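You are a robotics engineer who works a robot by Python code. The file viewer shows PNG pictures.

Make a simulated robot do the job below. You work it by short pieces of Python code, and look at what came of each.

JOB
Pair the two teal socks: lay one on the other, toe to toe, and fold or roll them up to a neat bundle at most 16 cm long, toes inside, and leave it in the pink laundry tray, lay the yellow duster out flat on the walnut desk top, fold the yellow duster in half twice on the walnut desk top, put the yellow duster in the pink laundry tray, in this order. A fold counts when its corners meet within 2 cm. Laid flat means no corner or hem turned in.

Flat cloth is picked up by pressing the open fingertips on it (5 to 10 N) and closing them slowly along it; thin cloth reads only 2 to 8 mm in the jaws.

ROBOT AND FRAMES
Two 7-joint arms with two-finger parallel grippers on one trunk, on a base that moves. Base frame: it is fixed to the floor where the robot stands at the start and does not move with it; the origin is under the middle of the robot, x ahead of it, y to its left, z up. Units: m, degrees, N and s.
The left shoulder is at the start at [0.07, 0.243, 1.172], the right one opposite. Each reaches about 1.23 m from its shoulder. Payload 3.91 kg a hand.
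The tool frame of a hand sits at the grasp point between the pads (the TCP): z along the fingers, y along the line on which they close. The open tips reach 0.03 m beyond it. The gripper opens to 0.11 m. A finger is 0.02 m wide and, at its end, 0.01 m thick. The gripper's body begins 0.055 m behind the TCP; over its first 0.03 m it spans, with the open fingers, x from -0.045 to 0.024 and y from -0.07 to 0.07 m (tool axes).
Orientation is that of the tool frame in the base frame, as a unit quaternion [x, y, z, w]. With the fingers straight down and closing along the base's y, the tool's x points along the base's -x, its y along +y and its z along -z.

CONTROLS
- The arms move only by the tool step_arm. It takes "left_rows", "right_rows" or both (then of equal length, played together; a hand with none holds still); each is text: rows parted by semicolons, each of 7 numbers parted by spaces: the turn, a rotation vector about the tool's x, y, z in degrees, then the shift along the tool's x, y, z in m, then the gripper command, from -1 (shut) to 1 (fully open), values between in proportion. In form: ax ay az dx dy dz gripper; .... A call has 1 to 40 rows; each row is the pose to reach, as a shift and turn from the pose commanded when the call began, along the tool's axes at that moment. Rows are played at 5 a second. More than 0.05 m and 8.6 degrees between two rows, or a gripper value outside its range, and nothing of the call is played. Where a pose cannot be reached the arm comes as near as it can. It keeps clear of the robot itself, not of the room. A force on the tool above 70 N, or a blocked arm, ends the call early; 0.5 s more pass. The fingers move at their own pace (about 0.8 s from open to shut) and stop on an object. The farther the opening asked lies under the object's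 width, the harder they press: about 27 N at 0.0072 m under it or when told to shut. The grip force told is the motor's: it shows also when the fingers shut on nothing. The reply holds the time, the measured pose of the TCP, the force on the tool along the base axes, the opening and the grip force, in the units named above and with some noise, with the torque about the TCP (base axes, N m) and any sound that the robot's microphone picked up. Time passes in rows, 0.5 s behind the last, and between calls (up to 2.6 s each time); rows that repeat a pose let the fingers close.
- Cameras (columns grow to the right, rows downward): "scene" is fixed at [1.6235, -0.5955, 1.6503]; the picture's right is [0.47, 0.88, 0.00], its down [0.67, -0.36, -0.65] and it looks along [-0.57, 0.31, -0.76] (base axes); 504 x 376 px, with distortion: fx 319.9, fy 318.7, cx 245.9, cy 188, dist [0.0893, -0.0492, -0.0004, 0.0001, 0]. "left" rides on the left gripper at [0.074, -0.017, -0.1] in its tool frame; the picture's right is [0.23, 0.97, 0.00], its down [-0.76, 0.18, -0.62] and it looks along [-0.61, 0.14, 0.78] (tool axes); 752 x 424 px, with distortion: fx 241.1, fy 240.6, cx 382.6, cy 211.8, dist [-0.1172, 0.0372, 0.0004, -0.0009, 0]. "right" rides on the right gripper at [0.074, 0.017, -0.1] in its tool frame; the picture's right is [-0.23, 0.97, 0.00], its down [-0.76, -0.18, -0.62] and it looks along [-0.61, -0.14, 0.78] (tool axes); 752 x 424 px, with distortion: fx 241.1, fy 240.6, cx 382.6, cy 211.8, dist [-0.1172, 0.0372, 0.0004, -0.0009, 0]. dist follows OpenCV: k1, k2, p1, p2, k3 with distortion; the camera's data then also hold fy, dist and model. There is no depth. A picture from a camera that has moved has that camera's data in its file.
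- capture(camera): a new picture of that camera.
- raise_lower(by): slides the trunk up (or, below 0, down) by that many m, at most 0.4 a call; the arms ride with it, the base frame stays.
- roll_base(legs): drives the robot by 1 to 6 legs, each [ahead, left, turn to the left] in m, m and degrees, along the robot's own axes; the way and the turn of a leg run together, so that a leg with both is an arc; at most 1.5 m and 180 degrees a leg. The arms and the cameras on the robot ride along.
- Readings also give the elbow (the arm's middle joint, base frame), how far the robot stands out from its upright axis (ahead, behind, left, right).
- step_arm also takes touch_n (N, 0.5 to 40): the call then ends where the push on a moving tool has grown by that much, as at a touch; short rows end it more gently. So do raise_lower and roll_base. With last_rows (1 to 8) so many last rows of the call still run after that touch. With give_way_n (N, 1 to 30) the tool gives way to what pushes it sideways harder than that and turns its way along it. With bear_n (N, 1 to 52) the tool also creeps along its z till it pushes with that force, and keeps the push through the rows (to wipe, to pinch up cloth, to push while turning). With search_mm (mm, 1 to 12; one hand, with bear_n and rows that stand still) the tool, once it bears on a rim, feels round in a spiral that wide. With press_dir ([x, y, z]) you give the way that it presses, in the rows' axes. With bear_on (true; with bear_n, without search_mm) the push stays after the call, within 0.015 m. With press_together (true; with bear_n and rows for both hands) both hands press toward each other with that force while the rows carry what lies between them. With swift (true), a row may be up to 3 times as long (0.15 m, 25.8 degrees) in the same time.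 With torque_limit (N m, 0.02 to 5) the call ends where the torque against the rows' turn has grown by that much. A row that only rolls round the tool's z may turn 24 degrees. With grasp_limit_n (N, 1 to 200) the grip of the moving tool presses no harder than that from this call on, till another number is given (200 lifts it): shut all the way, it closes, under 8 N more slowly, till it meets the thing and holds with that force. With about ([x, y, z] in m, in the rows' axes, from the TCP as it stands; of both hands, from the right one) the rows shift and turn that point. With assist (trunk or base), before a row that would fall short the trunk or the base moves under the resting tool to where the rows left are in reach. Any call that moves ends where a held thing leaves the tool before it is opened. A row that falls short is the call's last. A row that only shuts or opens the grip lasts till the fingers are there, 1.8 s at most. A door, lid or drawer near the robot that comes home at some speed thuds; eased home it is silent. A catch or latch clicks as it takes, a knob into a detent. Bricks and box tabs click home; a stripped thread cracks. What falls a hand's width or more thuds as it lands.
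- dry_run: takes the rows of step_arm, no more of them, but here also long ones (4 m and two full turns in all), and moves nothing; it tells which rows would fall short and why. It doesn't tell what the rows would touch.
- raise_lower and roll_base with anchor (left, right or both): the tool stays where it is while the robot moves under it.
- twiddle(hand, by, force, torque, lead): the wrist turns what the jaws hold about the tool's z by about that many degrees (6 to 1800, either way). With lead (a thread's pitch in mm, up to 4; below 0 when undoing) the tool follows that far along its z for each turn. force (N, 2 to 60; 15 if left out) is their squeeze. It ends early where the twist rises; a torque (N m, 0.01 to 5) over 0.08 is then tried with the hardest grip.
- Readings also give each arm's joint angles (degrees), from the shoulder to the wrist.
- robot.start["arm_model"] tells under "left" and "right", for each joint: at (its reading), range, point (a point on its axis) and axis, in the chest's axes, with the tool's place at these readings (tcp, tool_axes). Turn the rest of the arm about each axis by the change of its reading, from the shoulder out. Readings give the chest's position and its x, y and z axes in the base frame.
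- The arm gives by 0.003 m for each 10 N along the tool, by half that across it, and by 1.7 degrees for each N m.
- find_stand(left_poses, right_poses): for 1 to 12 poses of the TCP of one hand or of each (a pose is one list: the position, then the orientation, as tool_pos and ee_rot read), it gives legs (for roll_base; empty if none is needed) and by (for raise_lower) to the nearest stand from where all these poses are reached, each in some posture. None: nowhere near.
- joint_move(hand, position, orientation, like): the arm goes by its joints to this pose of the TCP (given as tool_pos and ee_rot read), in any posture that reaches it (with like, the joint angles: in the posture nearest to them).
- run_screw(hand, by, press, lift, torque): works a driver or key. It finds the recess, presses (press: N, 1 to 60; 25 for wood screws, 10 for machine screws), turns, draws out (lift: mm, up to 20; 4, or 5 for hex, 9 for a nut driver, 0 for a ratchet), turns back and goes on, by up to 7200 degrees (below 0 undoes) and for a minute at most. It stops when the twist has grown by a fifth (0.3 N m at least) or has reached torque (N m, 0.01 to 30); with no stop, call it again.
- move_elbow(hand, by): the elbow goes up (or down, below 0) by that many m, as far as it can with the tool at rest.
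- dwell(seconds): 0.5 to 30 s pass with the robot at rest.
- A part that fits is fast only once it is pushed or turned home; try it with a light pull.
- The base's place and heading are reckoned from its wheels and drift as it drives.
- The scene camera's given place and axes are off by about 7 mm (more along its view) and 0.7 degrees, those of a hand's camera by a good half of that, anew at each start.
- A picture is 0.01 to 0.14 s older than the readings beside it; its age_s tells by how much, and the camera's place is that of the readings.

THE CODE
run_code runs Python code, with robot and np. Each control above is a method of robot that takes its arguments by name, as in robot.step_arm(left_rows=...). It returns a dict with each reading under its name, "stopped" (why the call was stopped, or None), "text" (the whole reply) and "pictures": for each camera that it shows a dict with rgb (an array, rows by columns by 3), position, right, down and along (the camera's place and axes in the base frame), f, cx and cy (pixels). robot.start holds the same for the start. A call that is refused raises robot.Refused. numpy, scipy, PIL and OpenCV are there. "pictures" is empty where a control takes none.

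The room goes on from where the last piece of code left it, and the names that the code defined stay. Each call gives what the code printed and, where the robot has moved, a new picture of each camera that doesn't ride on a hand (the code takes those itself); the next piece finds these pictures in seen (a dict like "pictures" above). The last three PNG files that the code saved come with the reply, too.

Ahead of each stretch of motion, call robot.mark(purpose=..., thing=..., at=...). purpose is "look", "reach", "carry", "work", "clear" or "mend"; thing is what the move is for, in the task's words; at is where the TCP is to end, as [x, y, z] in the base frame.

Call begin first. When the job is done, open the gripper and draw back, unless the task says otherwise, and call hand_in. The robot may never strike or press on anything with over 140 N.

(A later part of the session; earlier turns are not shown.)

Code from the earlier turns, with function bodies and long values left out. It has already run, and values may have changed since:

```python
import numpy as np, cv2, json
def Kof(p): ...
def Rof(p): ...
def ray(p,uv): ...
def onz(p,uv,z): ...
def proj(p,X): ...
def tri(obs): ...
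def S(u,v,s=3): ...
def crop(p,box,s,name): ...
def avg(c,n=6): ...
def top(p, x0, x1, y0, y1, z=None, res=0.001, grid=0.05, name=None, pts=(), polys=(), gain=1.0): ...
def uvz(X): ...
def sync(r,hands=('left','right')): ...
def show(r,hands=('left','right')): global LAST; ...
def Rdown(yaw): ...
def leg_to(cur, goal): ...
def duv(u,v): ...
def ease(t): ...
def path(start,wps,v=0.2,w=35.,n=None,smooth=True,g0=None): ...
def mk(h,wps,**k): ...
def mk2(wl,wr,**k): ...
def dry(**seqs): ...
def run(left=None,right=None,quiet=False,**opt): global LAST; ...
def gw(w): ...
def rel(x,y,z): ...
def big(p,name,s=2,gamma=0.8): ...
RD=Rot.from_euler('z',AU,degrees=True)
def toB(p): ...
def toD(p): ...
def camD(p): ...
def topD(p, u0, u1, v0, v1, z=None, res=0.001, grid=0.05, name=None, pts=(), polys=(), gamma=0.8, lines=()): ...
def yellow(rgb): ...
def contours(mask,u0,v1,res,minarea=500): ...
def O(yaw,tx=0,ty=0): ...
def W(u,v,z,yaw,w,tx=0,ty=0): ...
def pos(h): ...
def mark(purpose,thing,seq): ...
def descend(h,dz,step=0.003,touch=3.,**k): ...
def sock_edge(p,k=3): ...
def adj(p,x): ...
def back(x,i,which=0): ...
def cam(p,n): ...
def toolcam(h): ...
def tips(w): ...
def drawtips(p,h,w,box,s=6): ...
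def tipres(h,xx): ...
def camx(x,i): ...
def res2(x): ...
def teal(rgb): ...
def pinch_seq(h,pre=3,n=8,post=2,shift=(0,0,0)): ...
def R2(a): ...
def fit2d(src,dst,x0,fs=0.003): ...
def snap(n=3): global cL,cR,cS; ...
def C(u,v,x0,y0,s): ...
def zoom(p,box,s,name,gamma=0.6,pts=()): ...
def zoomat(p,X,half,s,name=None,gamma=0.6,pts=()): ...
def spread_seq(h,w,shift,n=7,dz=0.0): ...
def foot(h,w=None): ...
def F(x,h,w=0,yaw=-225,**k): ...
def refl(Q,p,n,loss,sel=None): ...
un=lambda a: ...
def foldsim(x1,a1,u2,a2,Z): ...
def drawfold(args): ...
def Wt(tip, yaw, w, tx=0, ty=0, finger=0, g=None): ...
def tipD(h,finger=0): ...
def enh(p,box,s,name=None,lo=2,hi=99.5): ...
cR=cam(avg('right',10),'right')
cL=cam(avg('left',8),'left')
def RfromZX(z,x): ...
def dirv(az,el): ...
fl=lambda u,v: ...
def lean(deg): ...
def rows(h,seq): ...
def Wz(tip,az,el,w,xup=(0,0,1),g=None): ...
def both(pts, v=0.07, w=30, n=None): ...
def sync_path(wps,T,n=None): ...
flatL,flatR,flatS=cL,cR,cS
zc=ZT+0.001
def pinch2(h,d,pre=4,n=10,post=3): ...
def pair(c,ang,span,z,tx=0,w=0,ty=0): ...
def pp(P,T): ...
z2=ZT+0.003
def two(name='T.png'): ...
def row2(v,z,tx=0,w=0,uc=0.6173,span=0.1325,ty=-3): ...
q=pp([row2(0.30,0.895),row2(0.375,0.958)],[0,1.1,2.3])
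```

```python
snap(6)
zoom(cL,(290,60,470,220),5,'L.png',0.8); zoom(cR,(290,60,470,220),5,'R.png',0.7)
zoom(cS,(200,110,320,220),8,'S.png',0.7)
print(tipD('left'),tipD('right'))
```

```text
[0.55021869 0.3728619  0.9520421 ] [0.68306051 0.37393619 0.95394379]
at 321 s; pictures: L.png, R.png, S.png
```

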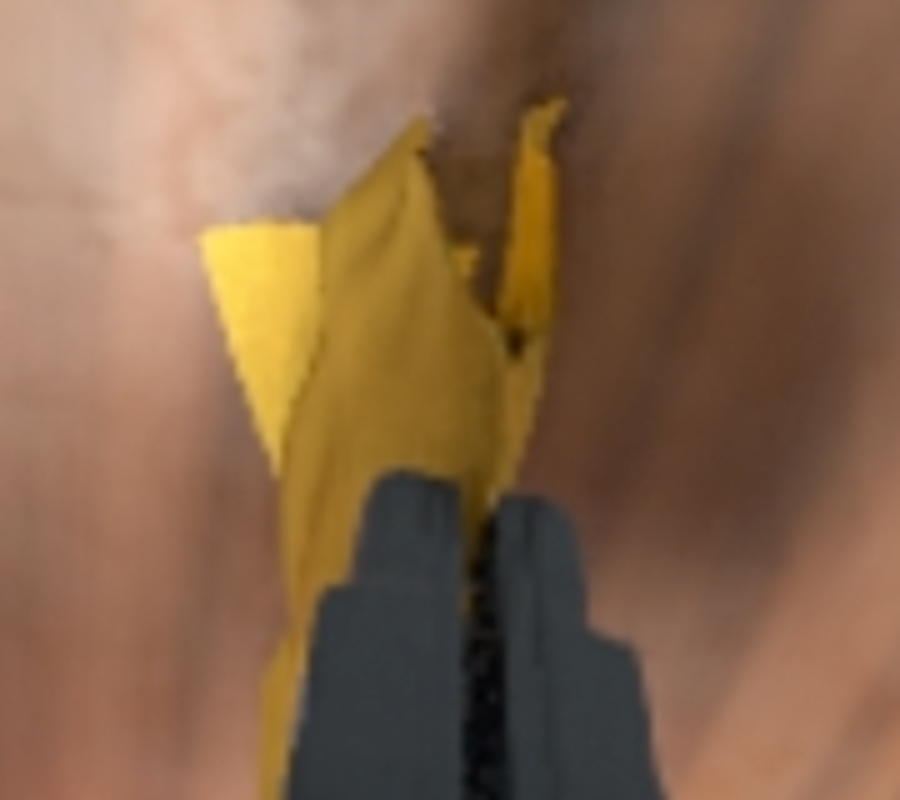

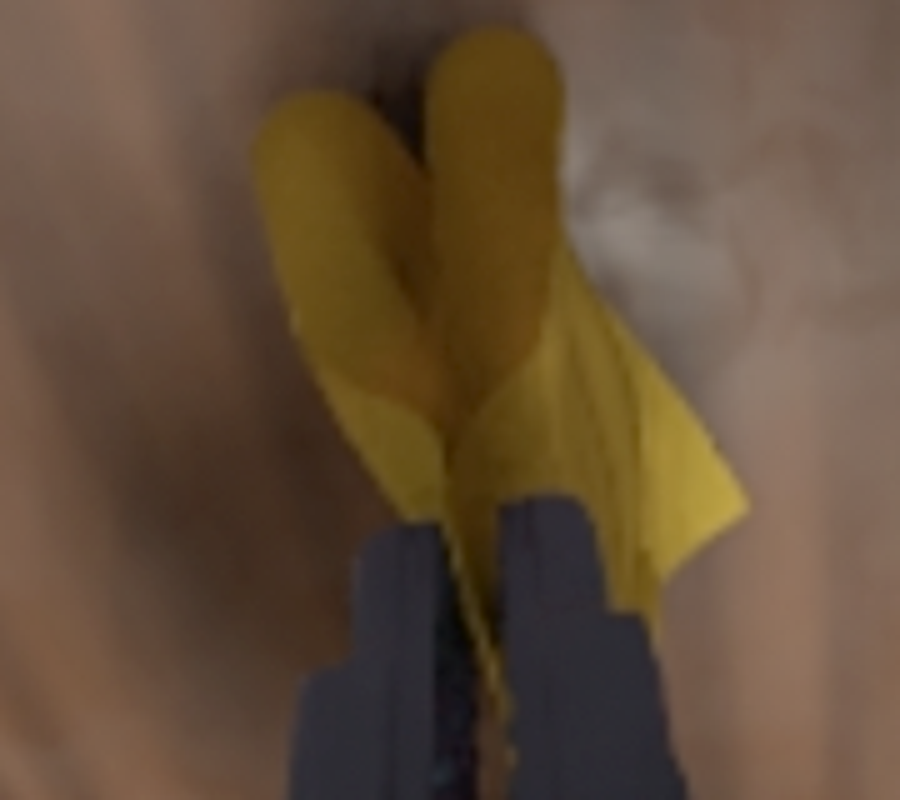

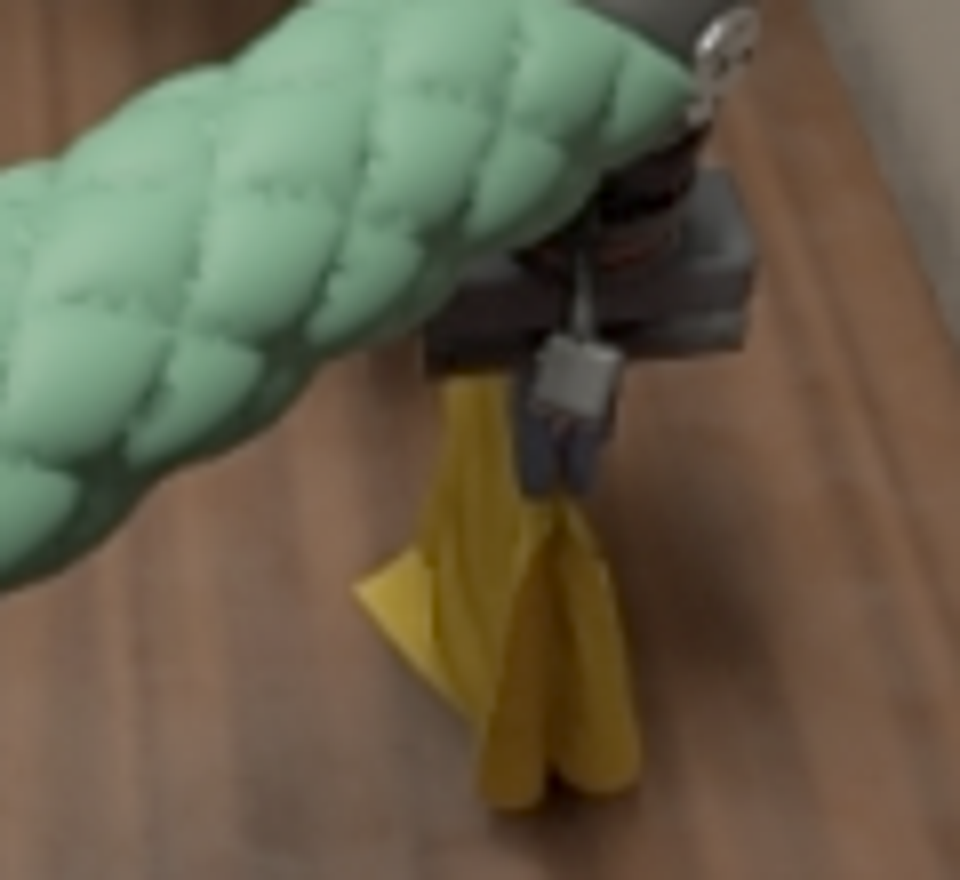

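```python
hL,hR,hS=cL,cR,cS
Lc=lambda x,y:C(x,y,290,60,5); Sc=lambda x,y:C(x,y,200,110,8)
print('inner near corner',tri([(cL,Lc(199,232)),(cS,Sc(353,588)),(cR,Lc(752,510))]))
print('near tube',tri([(cR,Lc(497,25)),(cS,Sc(512,812))]))
print('far tube',tri([(cR,Lc(305,92)),(cS,Sc(600,798))]))
for n,p in [('outer near',(428,112)),('outer far',(562,98)),('small',(470,245))]:
    print(n,[np.round(onz(cL,Lc(*p),z)[0],3) for z in (0.782,0.80,0.83)])
zoom(cL,(320,70,420,170),10,'L.png',0.6); zoom(cR,(330,55,450,200),7,'R.png',0.55)
print(cL['position'],cR['position'],cS['position'])
```

```text
inner near corner (array([0.57849359, 0.31227132, 0.78071021]), [0.0013308987028114738, 0.002205946035342776, 0.0024152401178905193])
near tube (array([0.72202663, 0.35655849, 0.80378577]), [0.00029737265635898985, 0.00029737265635900877])
far tube (array([0.71788335, 0.39642043, 0.80060257]), [0.0022078746741961497, 0.0022078746741963223])
outer near [array([0.539, 0.362, 0.782]), array([0.535, 0.362, 0.8  ]), array([0.528, 0.362, 0.83 ])]
outer far [array([0.529, 0.391, 0.782]), array([0.526, 0.389, 0.8  ]), array([0.52 , 0.386, 0.83 ])]
small [array([0.567, 0.378, 0.782]), array([0.561, 0.377, 0.8  ]), array([0.551, 0.375, 0.83 ])]
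[0.47132485 0.35781336 1.07818779] [0.76606227 0.35883422 1.07999431] [1.30991099 0.20789389 1.64869744]
at 321 s; pictures: L.png, R.png
```

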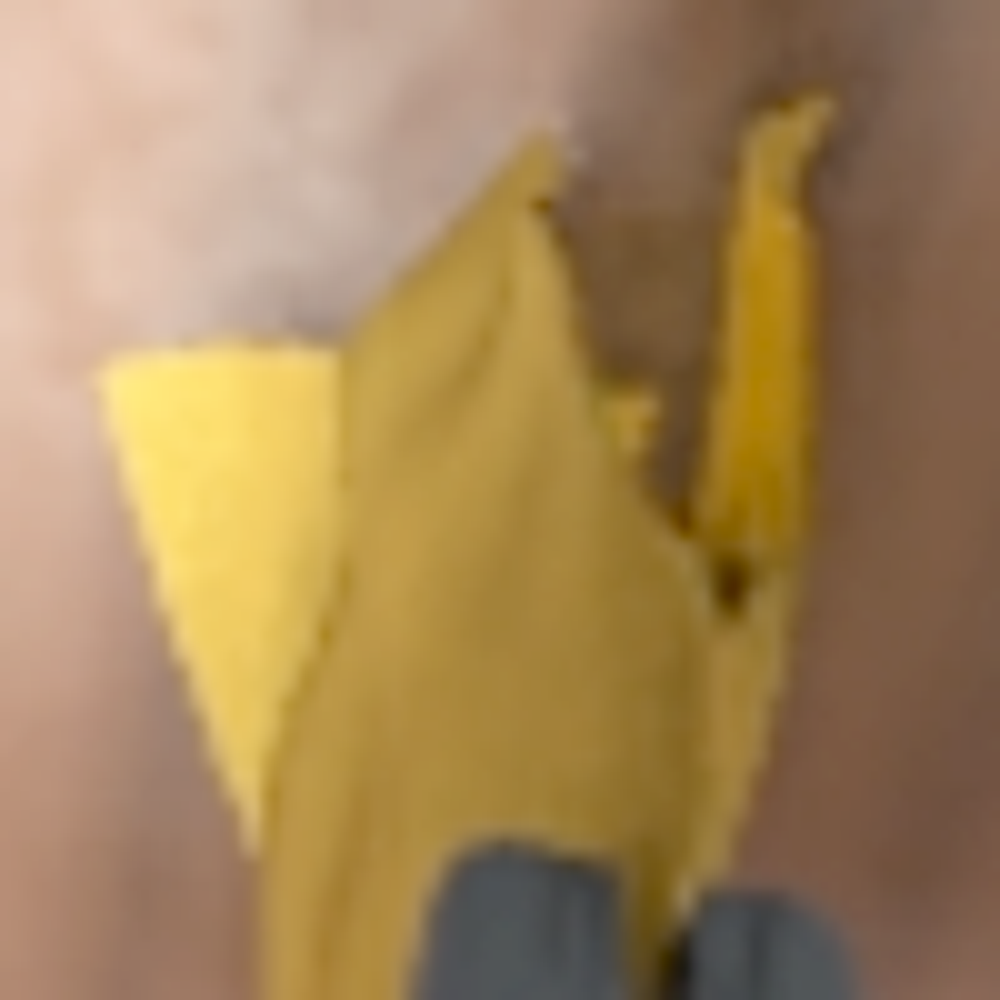

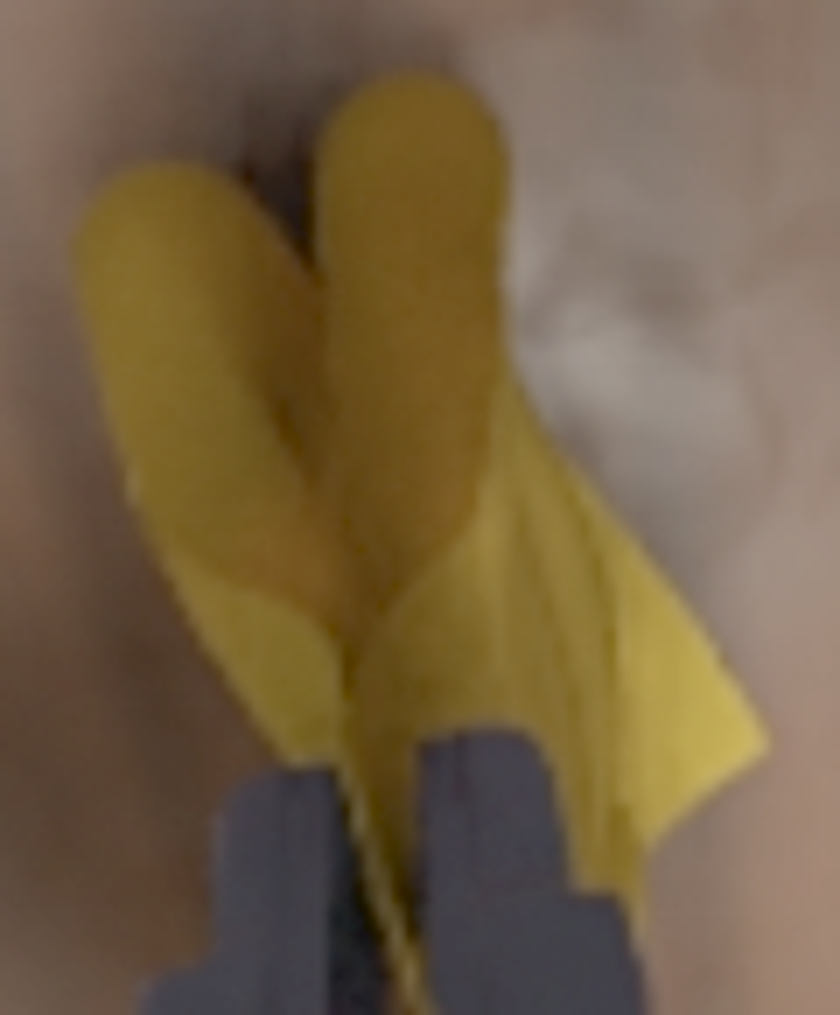

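```python
q=pp([row2(0.375,1.025)],[0,1.3])
robot.mark(purpose='mend',thing='yellow duster',at=list(q['right'][-1][0]))
r=run(**q)
```

```text
t 323.1 stopped: None | base [0.4954, -0.8486, 71.3]
  left [0.9501, -0.1653, 1.0561] F [0.4, -0.3, 1.2] w 0.0024 g 27.1 q [99.1, 7.3, -94.5, 81.6, 99.9, -84.8, -16.9] elb [0.433, -0.185, 1.2667]
  right [1.0782, -0.2107, 1.0499] F [0.0, 0.4, -0.9] w 0.0059 g 3.3 q [109.4, 55.3, -108.8, 101.0, -77.9, 83.2, 133.6] elb [1.255, -0.6932, 1.2834]
   ["left joints allow a turn about the tool's z of: [150.0, -220.0]", "right joints allow a turn about the tool's z of: [40.0, -300.0]"]
at 323 s; pictures: scene
```

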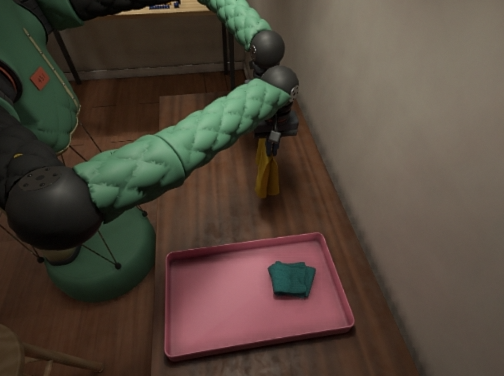

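```python
snap(6)
zoom(cL,(320,60,440,190),7,'L.png',0.7); zoom(cR,(320,50,450,200),6,'R.png',0.6)
zoom(cS,(200,100,320,220),8,'S.png',0.7)
print(tipD('left'),tipD('right'))
```

```text
[0.55213954 0.37586134 1.02614203] [0.6849     0.37494561 1.0199408 ]
at 324 s; pictures: L.png, R.png, S.png
```

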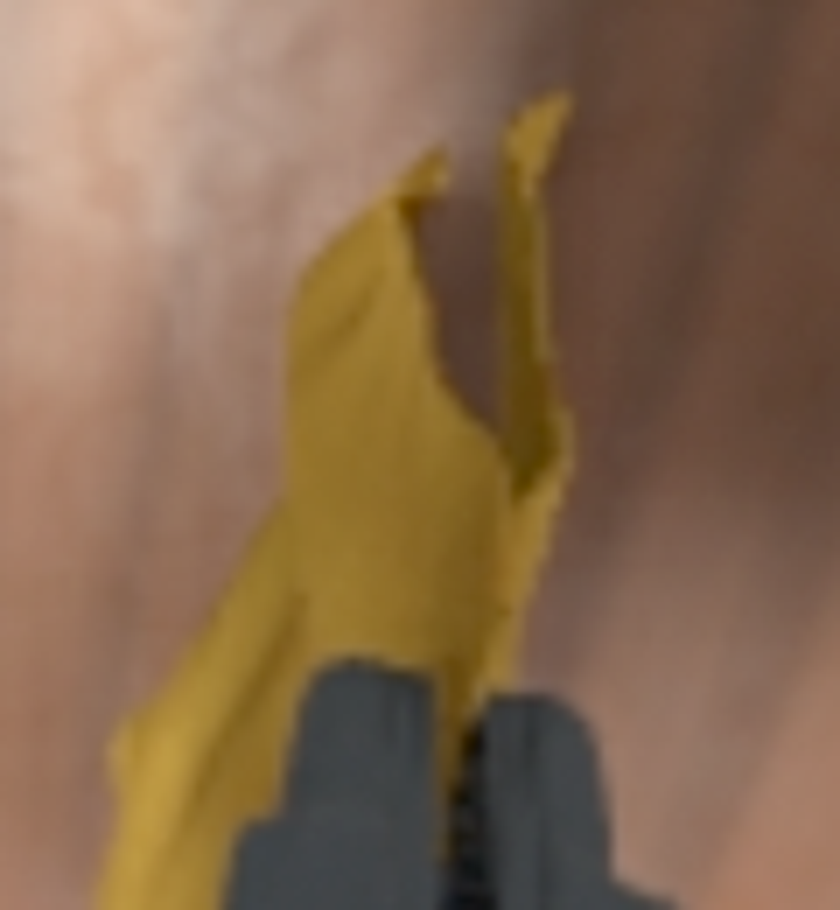

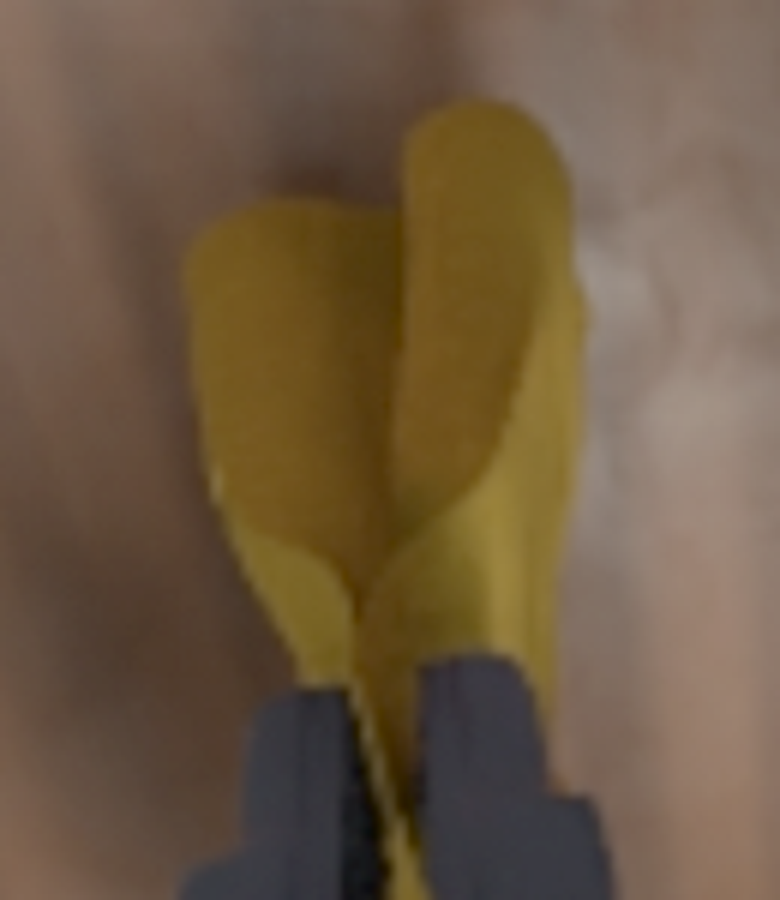

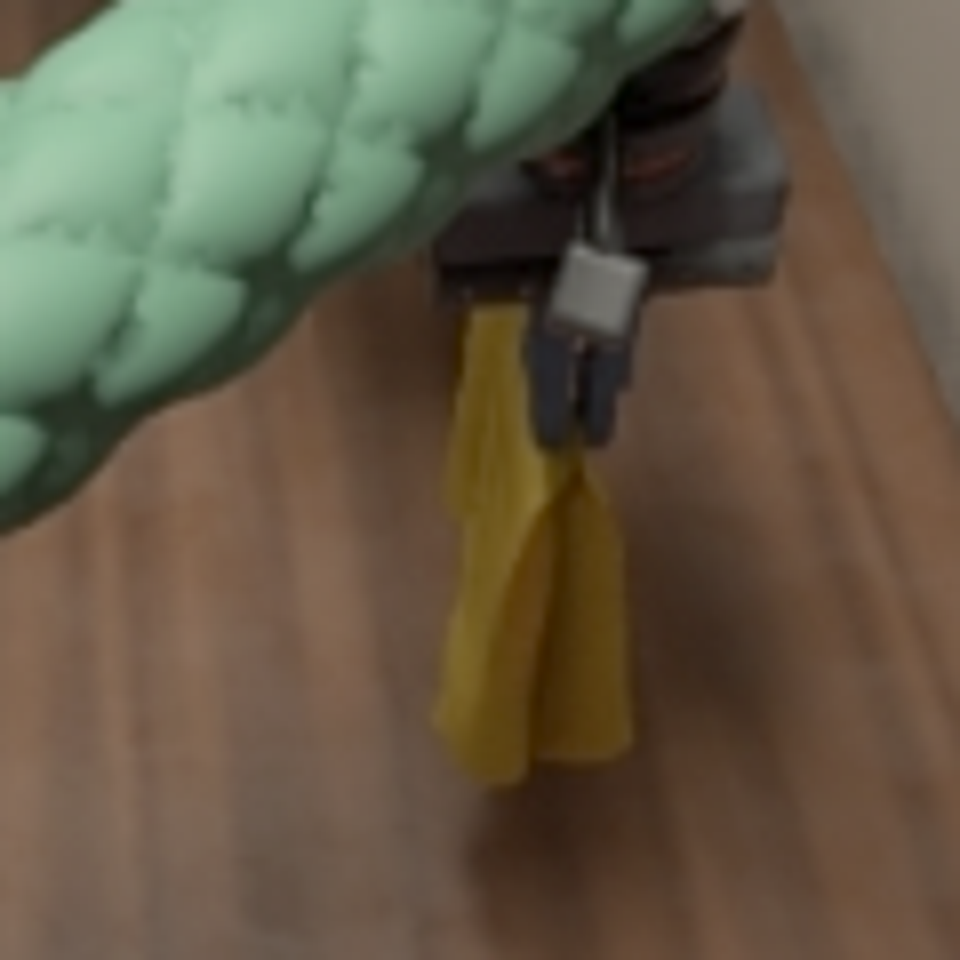

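```python
def arc(phi,zr,tr_,d=0.131,w=0,depth=0.0,v=0.375,ur=0.685,dv=0.0):
    f=np.radians(phi); t=np.radians(tr_)
    Pr=np.array([ur,v,zr]); AR=Pr+0.02*np.array([-np.sin(t),0,np.cos(t)])
    nL=np.array([-np.sin(f+np.radians(3)),0,np.cos(f+np.radians(3))]); AL=AR+d*np.array([-np.cos(f),0,-np.sin(f)])
    return Wt(AL-(0.02+depth)*nL+[0,dv,0],-90,w,ty=-3-phi,g=(-1. if w==0 else None)),Wt(Pr,-270,0,ty=tr_,g=-1.)
q=pp([arc(20,1.045,7,0.133),arc(40,1.06,17,0.132)],[0,1.0,2.0])
dry(**q)
q2=pp([arc(20,1.045,7),arc(40,1.06,17),arc(65,1.07,25)],[0,1,2,3]); dry(**q2)
```

```text
DRY every row is in reach
DRY every row is in reach
at 324 s; pictures: scene
```

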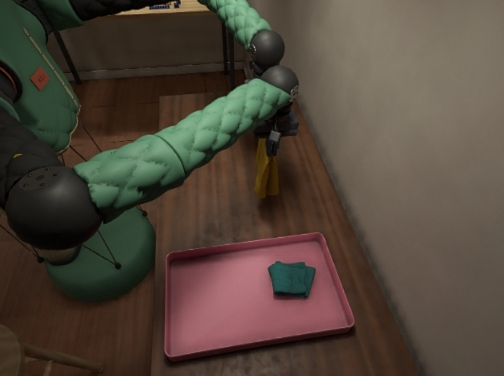

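```python
robot.mark(purpose='mend',thing='yellow duster',at=list(q['left'][-1][0]))
r=run(**q)
```

```text
t 327.1 stopped: None | base [0.4954, -0.8486, 71.3]
  left [0.9718, -0.172, 1.004] F [0.0, 0.1, 0.1] w 0.0024 g 26.9 q [82.5, 17.1, -83.6, 90.1, 97.5, -53.3, -22.6] elb [0.3431, -0.1713, 1.1204]
  right [1.0692, -0.2062, 1.0852] F [0.1, 0.3, -0.6] w 0.0058 g 2.9 q [114.7, 48.7, -113.6, 101.8, -86.7, 95.0, 139.4] elb [1.2261, -0.6492, 1.332]
   ["left joints allow a turn about the tool's z of: [140.0, -230.0]", "right joints allow a turn about the tool's z of: [30.0, -310.0]"]
at 327 s; pictures: scene
```

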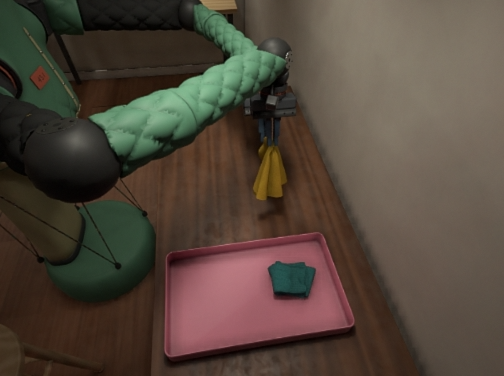

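```python
snap(6)
zoom(cL,(290,0,470,200),5,'L.png',0.7); zoom(cR,(290,0,470,200),5,'R.png',0.6)
zoom(cS,(200,100,320,220),8,'S.png',0.7)
print(tipD('left'),tipD('right'),cL['position'],cR['position'])
```

```text
[0.59368697 0.3767182  0.98203865] [0.68519798 0.37642863 1.05649509] [0.4500085  0.36036556 1.02816131] [0.71935008 0.36044532 1.2010543 ]
at 328 s; pictures: L.png, R.png, S.png
```

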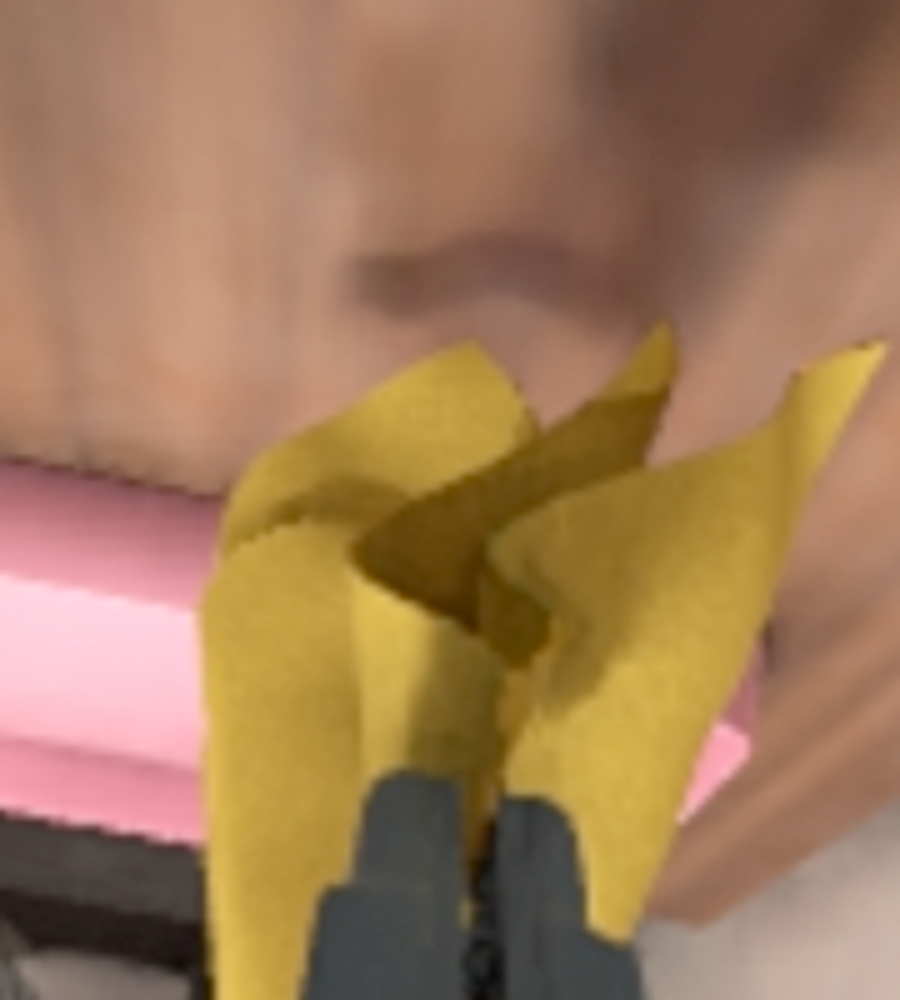

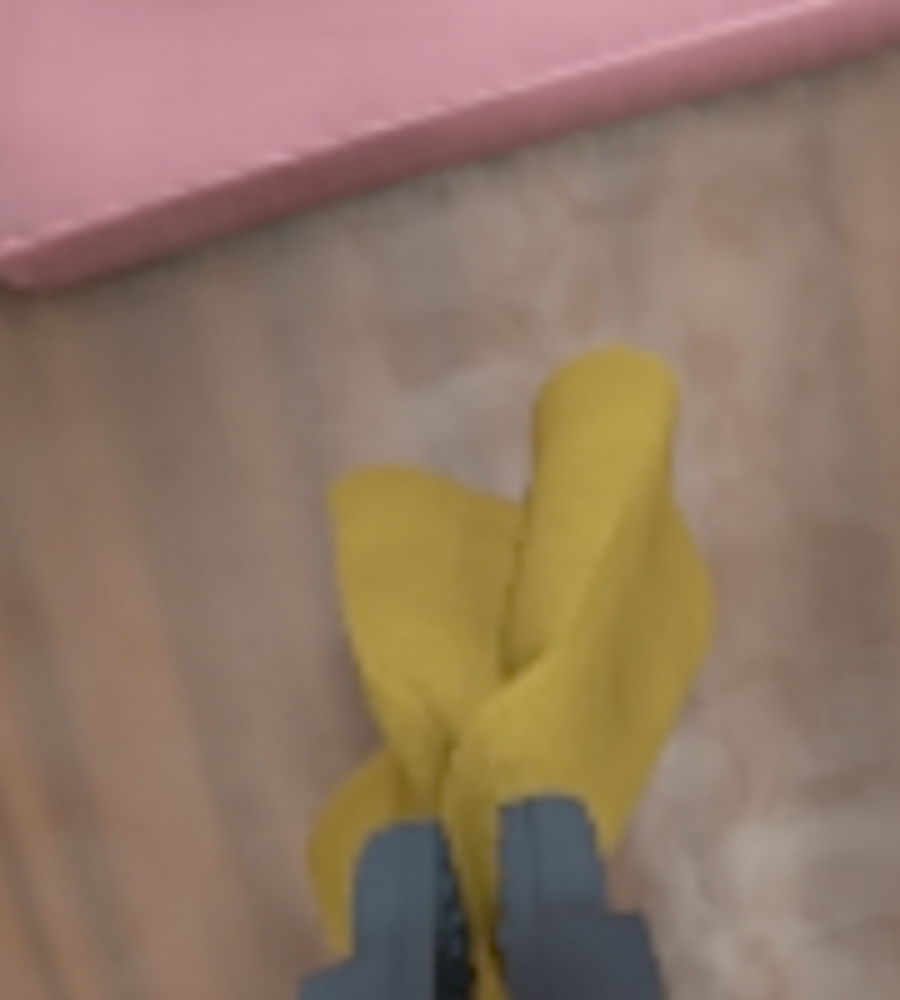

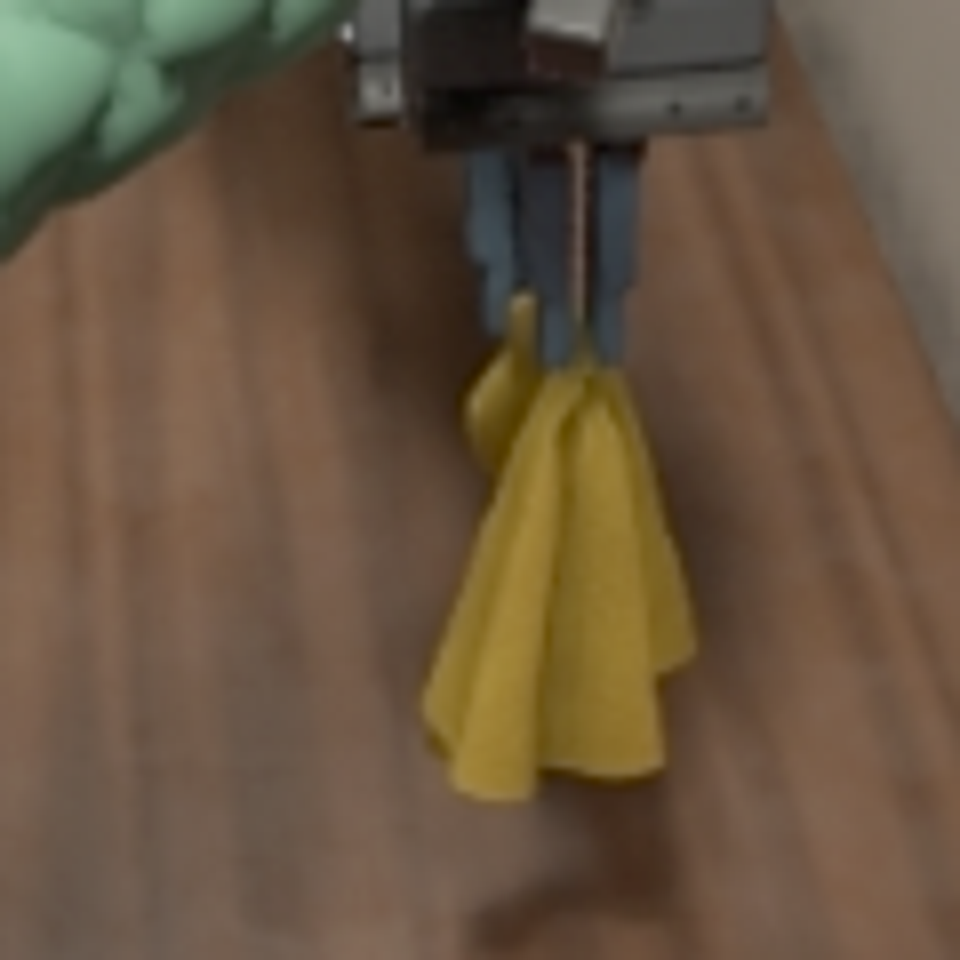

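```python
tl=tipD('left')
wl=[Wt(tl+[-0.004,0,0.004],-90,0.035,ty=-43),Wt([0.555,0.376,0.995],-90,0.05,ty=-52),Wt([0.53,0.376,0.965],-90,0.06,ty=-72)]
wr=[Wt([0.685,0.375,1.062],-270,0,ty=17,g=-1.),Wt([0.685,0.375,1.095],-270,0,ty=13,g=-1.),Wt([0.685,0.375,1.17],-270,0,ty=5,g=-1.)]
q=sync_path(dict(left=wl,right=wr),[0,0.6,1.3,2.6])
dry(**q)
robot.mark(purpose='mend',thing='yellow duster',at=list(q['left'][-1][0]))
r=run(**q)
```

```text
DRY every row is in reach
t 331.4 stopped: None | base [0.4954, -0.8486, 71.3]
  left [0.9047, -0.1488, 0.9762] F [-0.1, -0.2, 0.0] w 0.0599 g 0.0 q [63.2, 25.7, -68.9, 94.8, 110.7, -39.0, -47.1] elb [0.2496, -0.2099, 0.9726]
  right [1.0748, -0.2084, 1.1949] F [-0.6, 0.2, -0.9] w 0.0055 g 2.8 q [118.7, 51.4, -107.0, 97.6, -75.8, 96.7, 134.5] elb [1.2333, -0.6814, 1.3537]
   ["left joints allow a turn about the tool's z of: [120.0, -250.0]", "right joints allow a turn about the tool's z of: [40.0, -300.0]"]
at 331 s; pictures: scene
```

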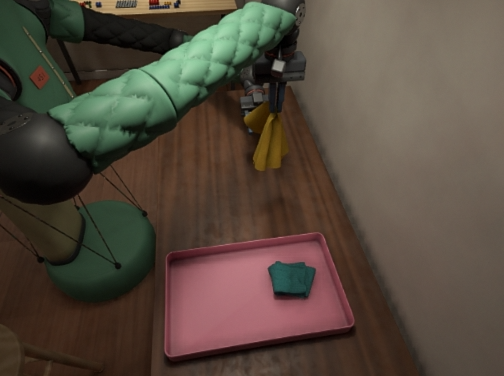

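```python
snap(3)
big(cL,'L.png',2); zoom(cR,(290,20,470,200),5,'R.png',0.6)
zoom(cS,(200,80,320,200),8,'S.png',0.7)
print(tipD('left'),tipD('right'),cL['position'],cR['position'])
```

```text
[0.5307789  0.37670605 0.96691609] [0.68505204 0.37608494 1.16500961] [0.38562098 0.36041984 0.93948993] [0.74853561 0.36186036 1.30257164]
at 333 s; pictures: L.png, R.png, S.png
```

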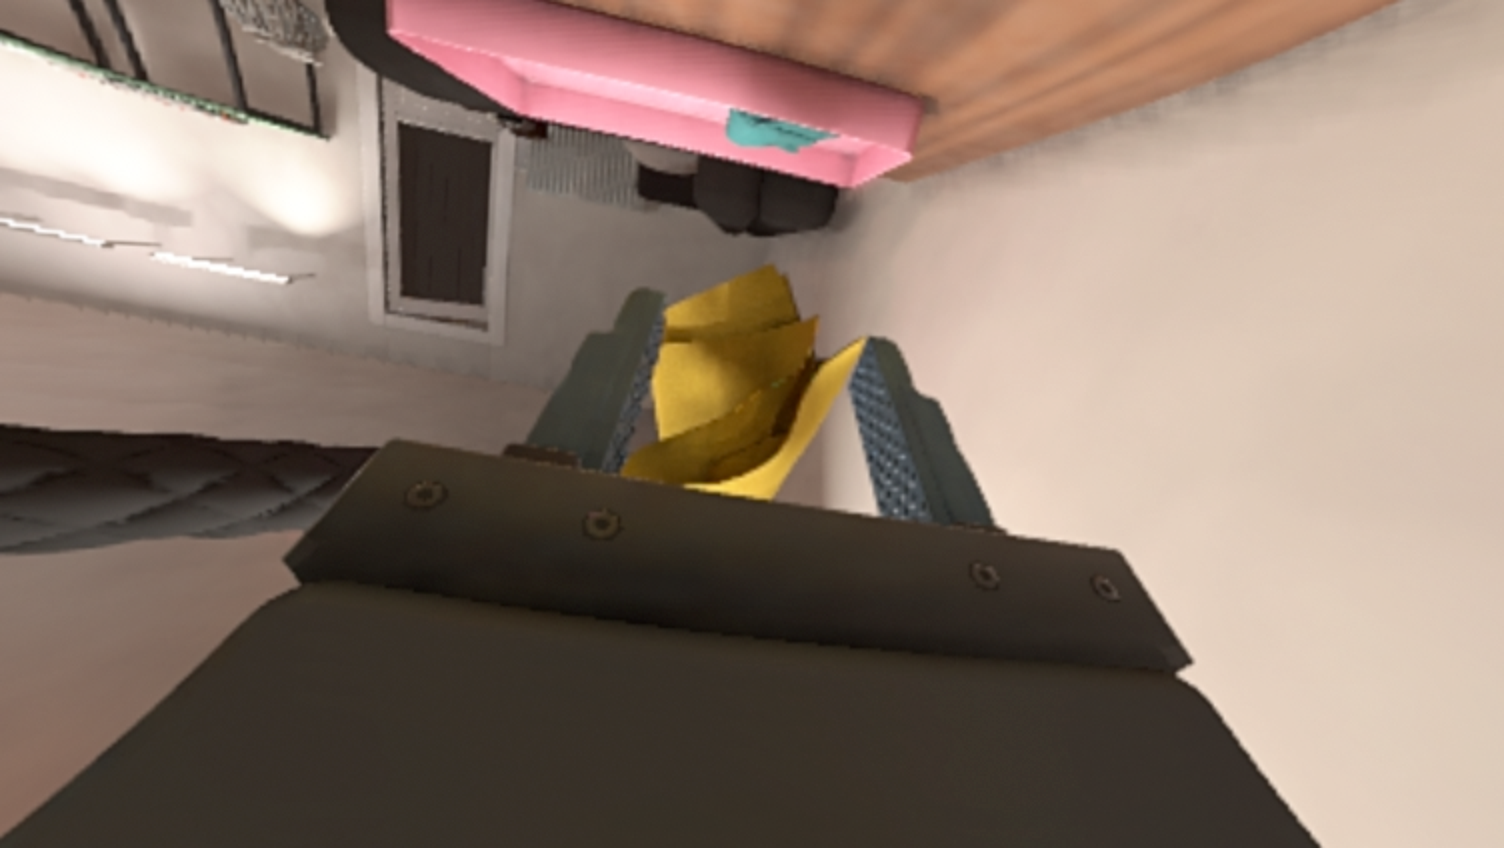

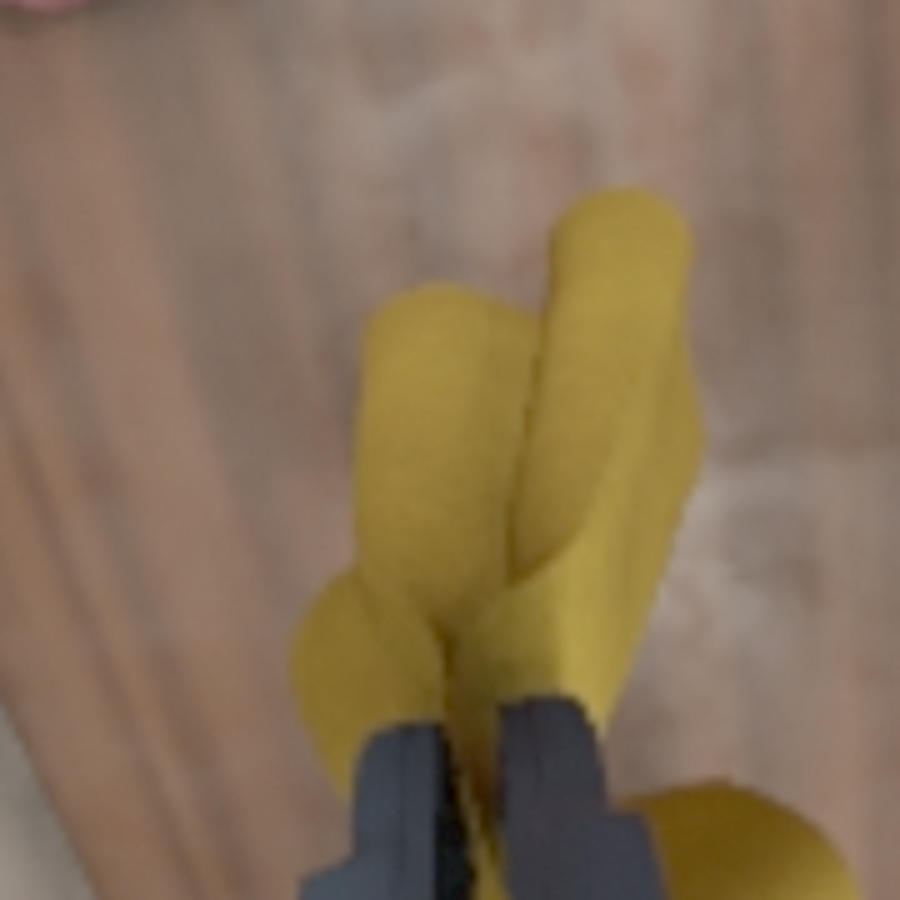

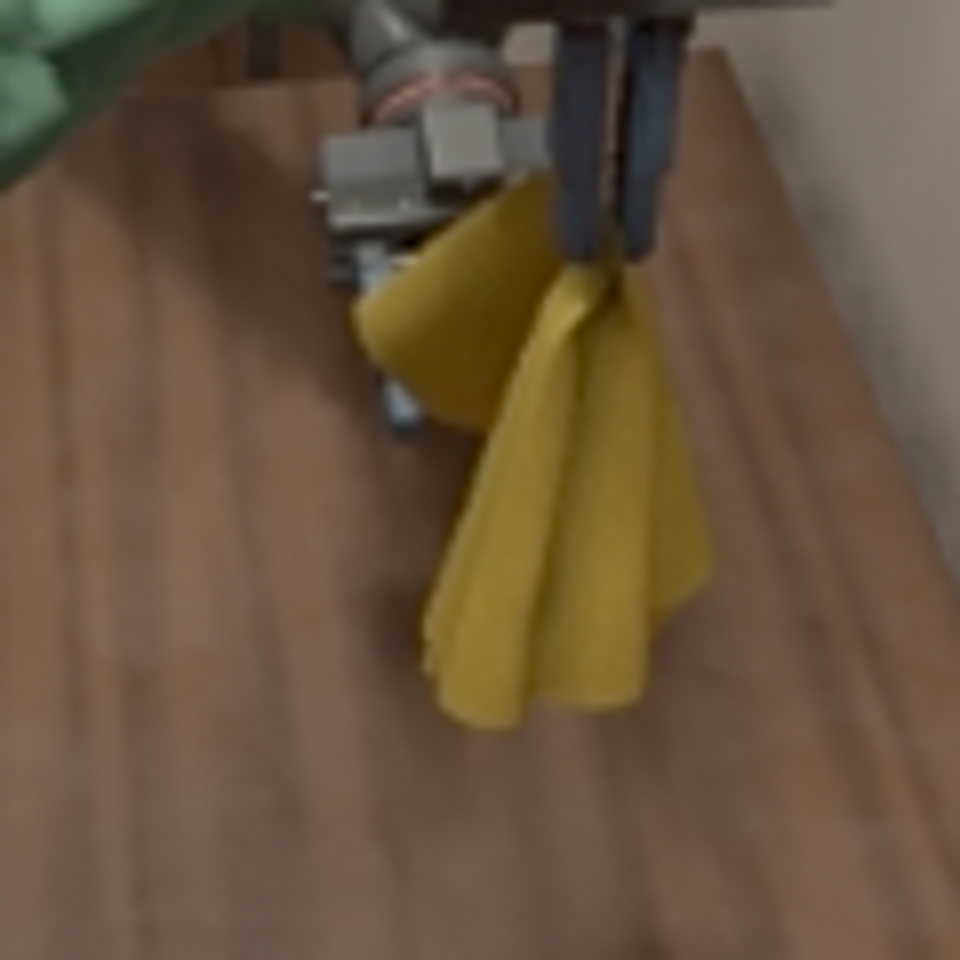

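```python
snap(4); v1L=cL
zoom(cL,(310,115,460,260),6,'L.png',0.7)
def ray(c,uv):
    a=onz(c,uv,c['position'][2]-0.1)[0]-c['position']; a/=np.linalg.norm(a)
    return a if a@c['along']>0 else -a
def onu(c,uv,u):
    d=ray(c,uv); return c['position']+d*(u-c['position'][0])/d[0]
Pr=tipD('right')
for n,uv in [('FL',S(872,335,2)),('NL',S(817,316,2)),('inner',S(775,266,2))]:
    print(n,[(np.round(onu(cL,uv,u),3).tolist(),round(np.linalg.norm(onu(cL,uv,u)-Pr),3)) for u in (0.60,0.63,0.66,0.69)])
```

```text
Traceback (most recent call last):
  File "code134", line 4, in ray
    a=onz(c,uv,c['position'][2]-0.1)[0]-c['position']; a/=np.linalg.norm(a)
      ~~~^^^^^^^^^^^^^^^^^^^^^^^^^^^
  File "code2", line 10, in onz
    d=ray(p,uv); o=np.array(p['position'])
  File "code134", line 4, in ray
    a=onz(c,uv,c['position'][2]-0.1)[0]-c['position']; a/=np.linalg.norm(a)
      ~~~^^^^^^^^^^^^^^^^^^^^^^^^^^^
  File "code2", line 10, in onz
    d=ray(p,uv); o=np.array(p['position'])
RecursionError: maximum recursion depth exceeded
at 333 s; pictures: L.png
```

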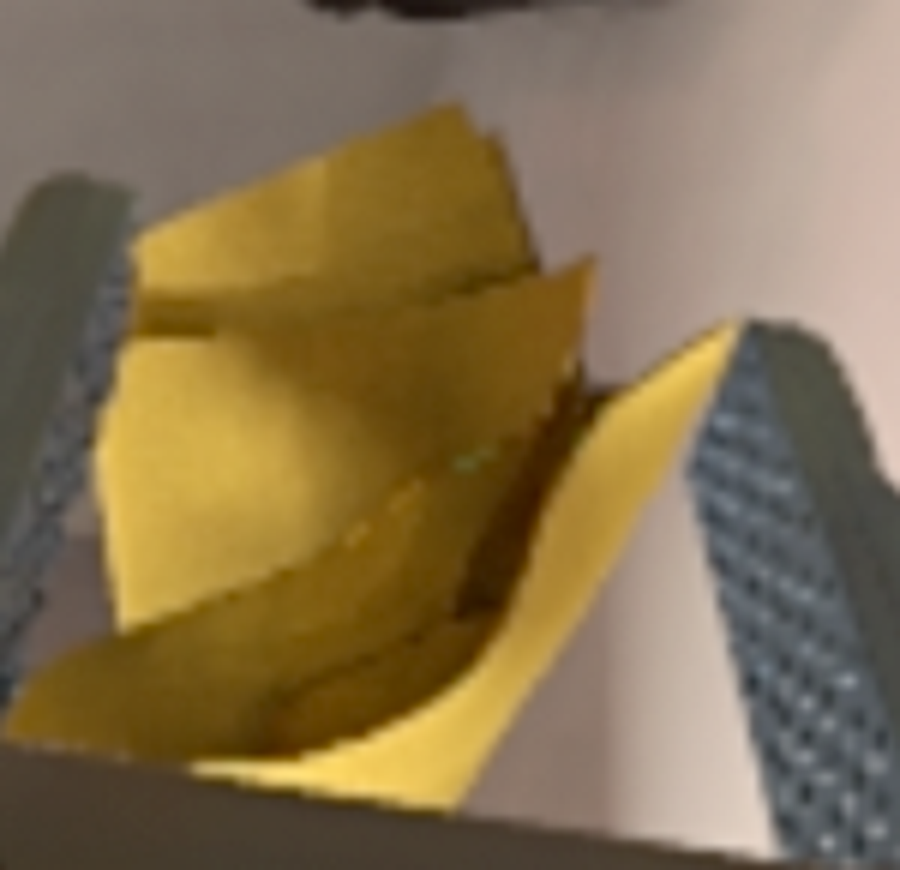

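```python
import linecache
src=''.join(linecache.getlines('code2'))
import ast
for nd in ast.parse(src).body:
    if isinstance(nd,ast.FunctionDef) and nd.name=='ray':
        s_=ast.get_source_segment(src,nd); print(s_); exec(s_)
def onu(c,uv,u):
    d=np.array(ray(c,uv)).reshape(3); return c['position']+d*(u-c['position'][0])/d[0]
Pr=tipD('right')
for n,uv in [('FL',C(748,312,310,115,6)),('NL',C(592,257,310,115,6)),('inner',C(455,100,310,115,6))]:
    print(n,[(np.round(onu(cL,uv,u),3).tolist(),round(np.linalg.norm(onu(cL,uv,u)-Pr),3)) for u in (0.60,0.63,0.66,0.69)])
print(np.round(onz(flatL,S(391,106,2),zc),4))
```

```text
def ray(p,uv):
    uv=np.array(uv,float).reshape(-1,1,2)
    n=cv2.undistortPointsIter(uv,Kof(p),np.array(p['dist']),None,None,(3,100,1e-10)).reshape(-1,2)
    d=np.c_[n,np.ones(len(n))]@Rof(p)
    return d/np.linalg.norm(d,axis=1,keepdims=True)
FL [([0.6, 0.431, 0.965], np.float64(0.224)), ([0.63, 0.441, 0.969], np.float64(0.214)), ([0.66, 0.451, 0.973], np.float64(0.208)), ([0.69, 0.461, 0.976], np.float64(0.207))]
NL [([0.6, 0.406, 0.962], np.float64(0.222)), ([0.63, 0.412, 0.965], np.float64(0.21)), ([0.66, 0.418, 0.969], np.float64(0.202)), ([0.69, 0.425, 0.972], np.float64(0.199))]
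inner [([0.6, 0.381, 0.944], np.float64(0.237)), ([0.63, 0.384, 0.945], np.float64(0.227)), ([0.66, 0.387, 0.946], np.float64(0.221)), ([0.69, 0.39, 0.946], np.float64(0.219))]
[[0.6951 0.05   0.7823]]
at 333 s; pictures: none, as the robot has not moved
```

```python
s=mk('left',[Wt([0.575,0.44,0.985],-90,0.05,ty=-80)],v=0.08)
mark('mend','yellow duster',s)
r=run(left=s)
snap(4); v2L=cL
zoom(cL,(300,100,460,260),6,'L.png',0.7); zoom(v1L,(300,100,460,260),6,'R.png',0.7)
print(tipD('left'))
```

```text
t 334.3 stopped: None | base [0.4953, -0.8486, 71.3]
  left [0.9676, -0.1027, 0.9888] F [0.7, 0.9, -0.2] w 0.0505 g 0.0 q [60.6, 16.8, -61.8, 82.1, 117.6, -41.8, -58.4] elb [0.3233, -0.2215, 0.9438]
   ["left joints allow a turn about the tool's z of: [110.0, -260.0]"]
[0.57605669 0.44083345 0.98353941]
at 334 s; pictures: scene, L.png, R.png
```

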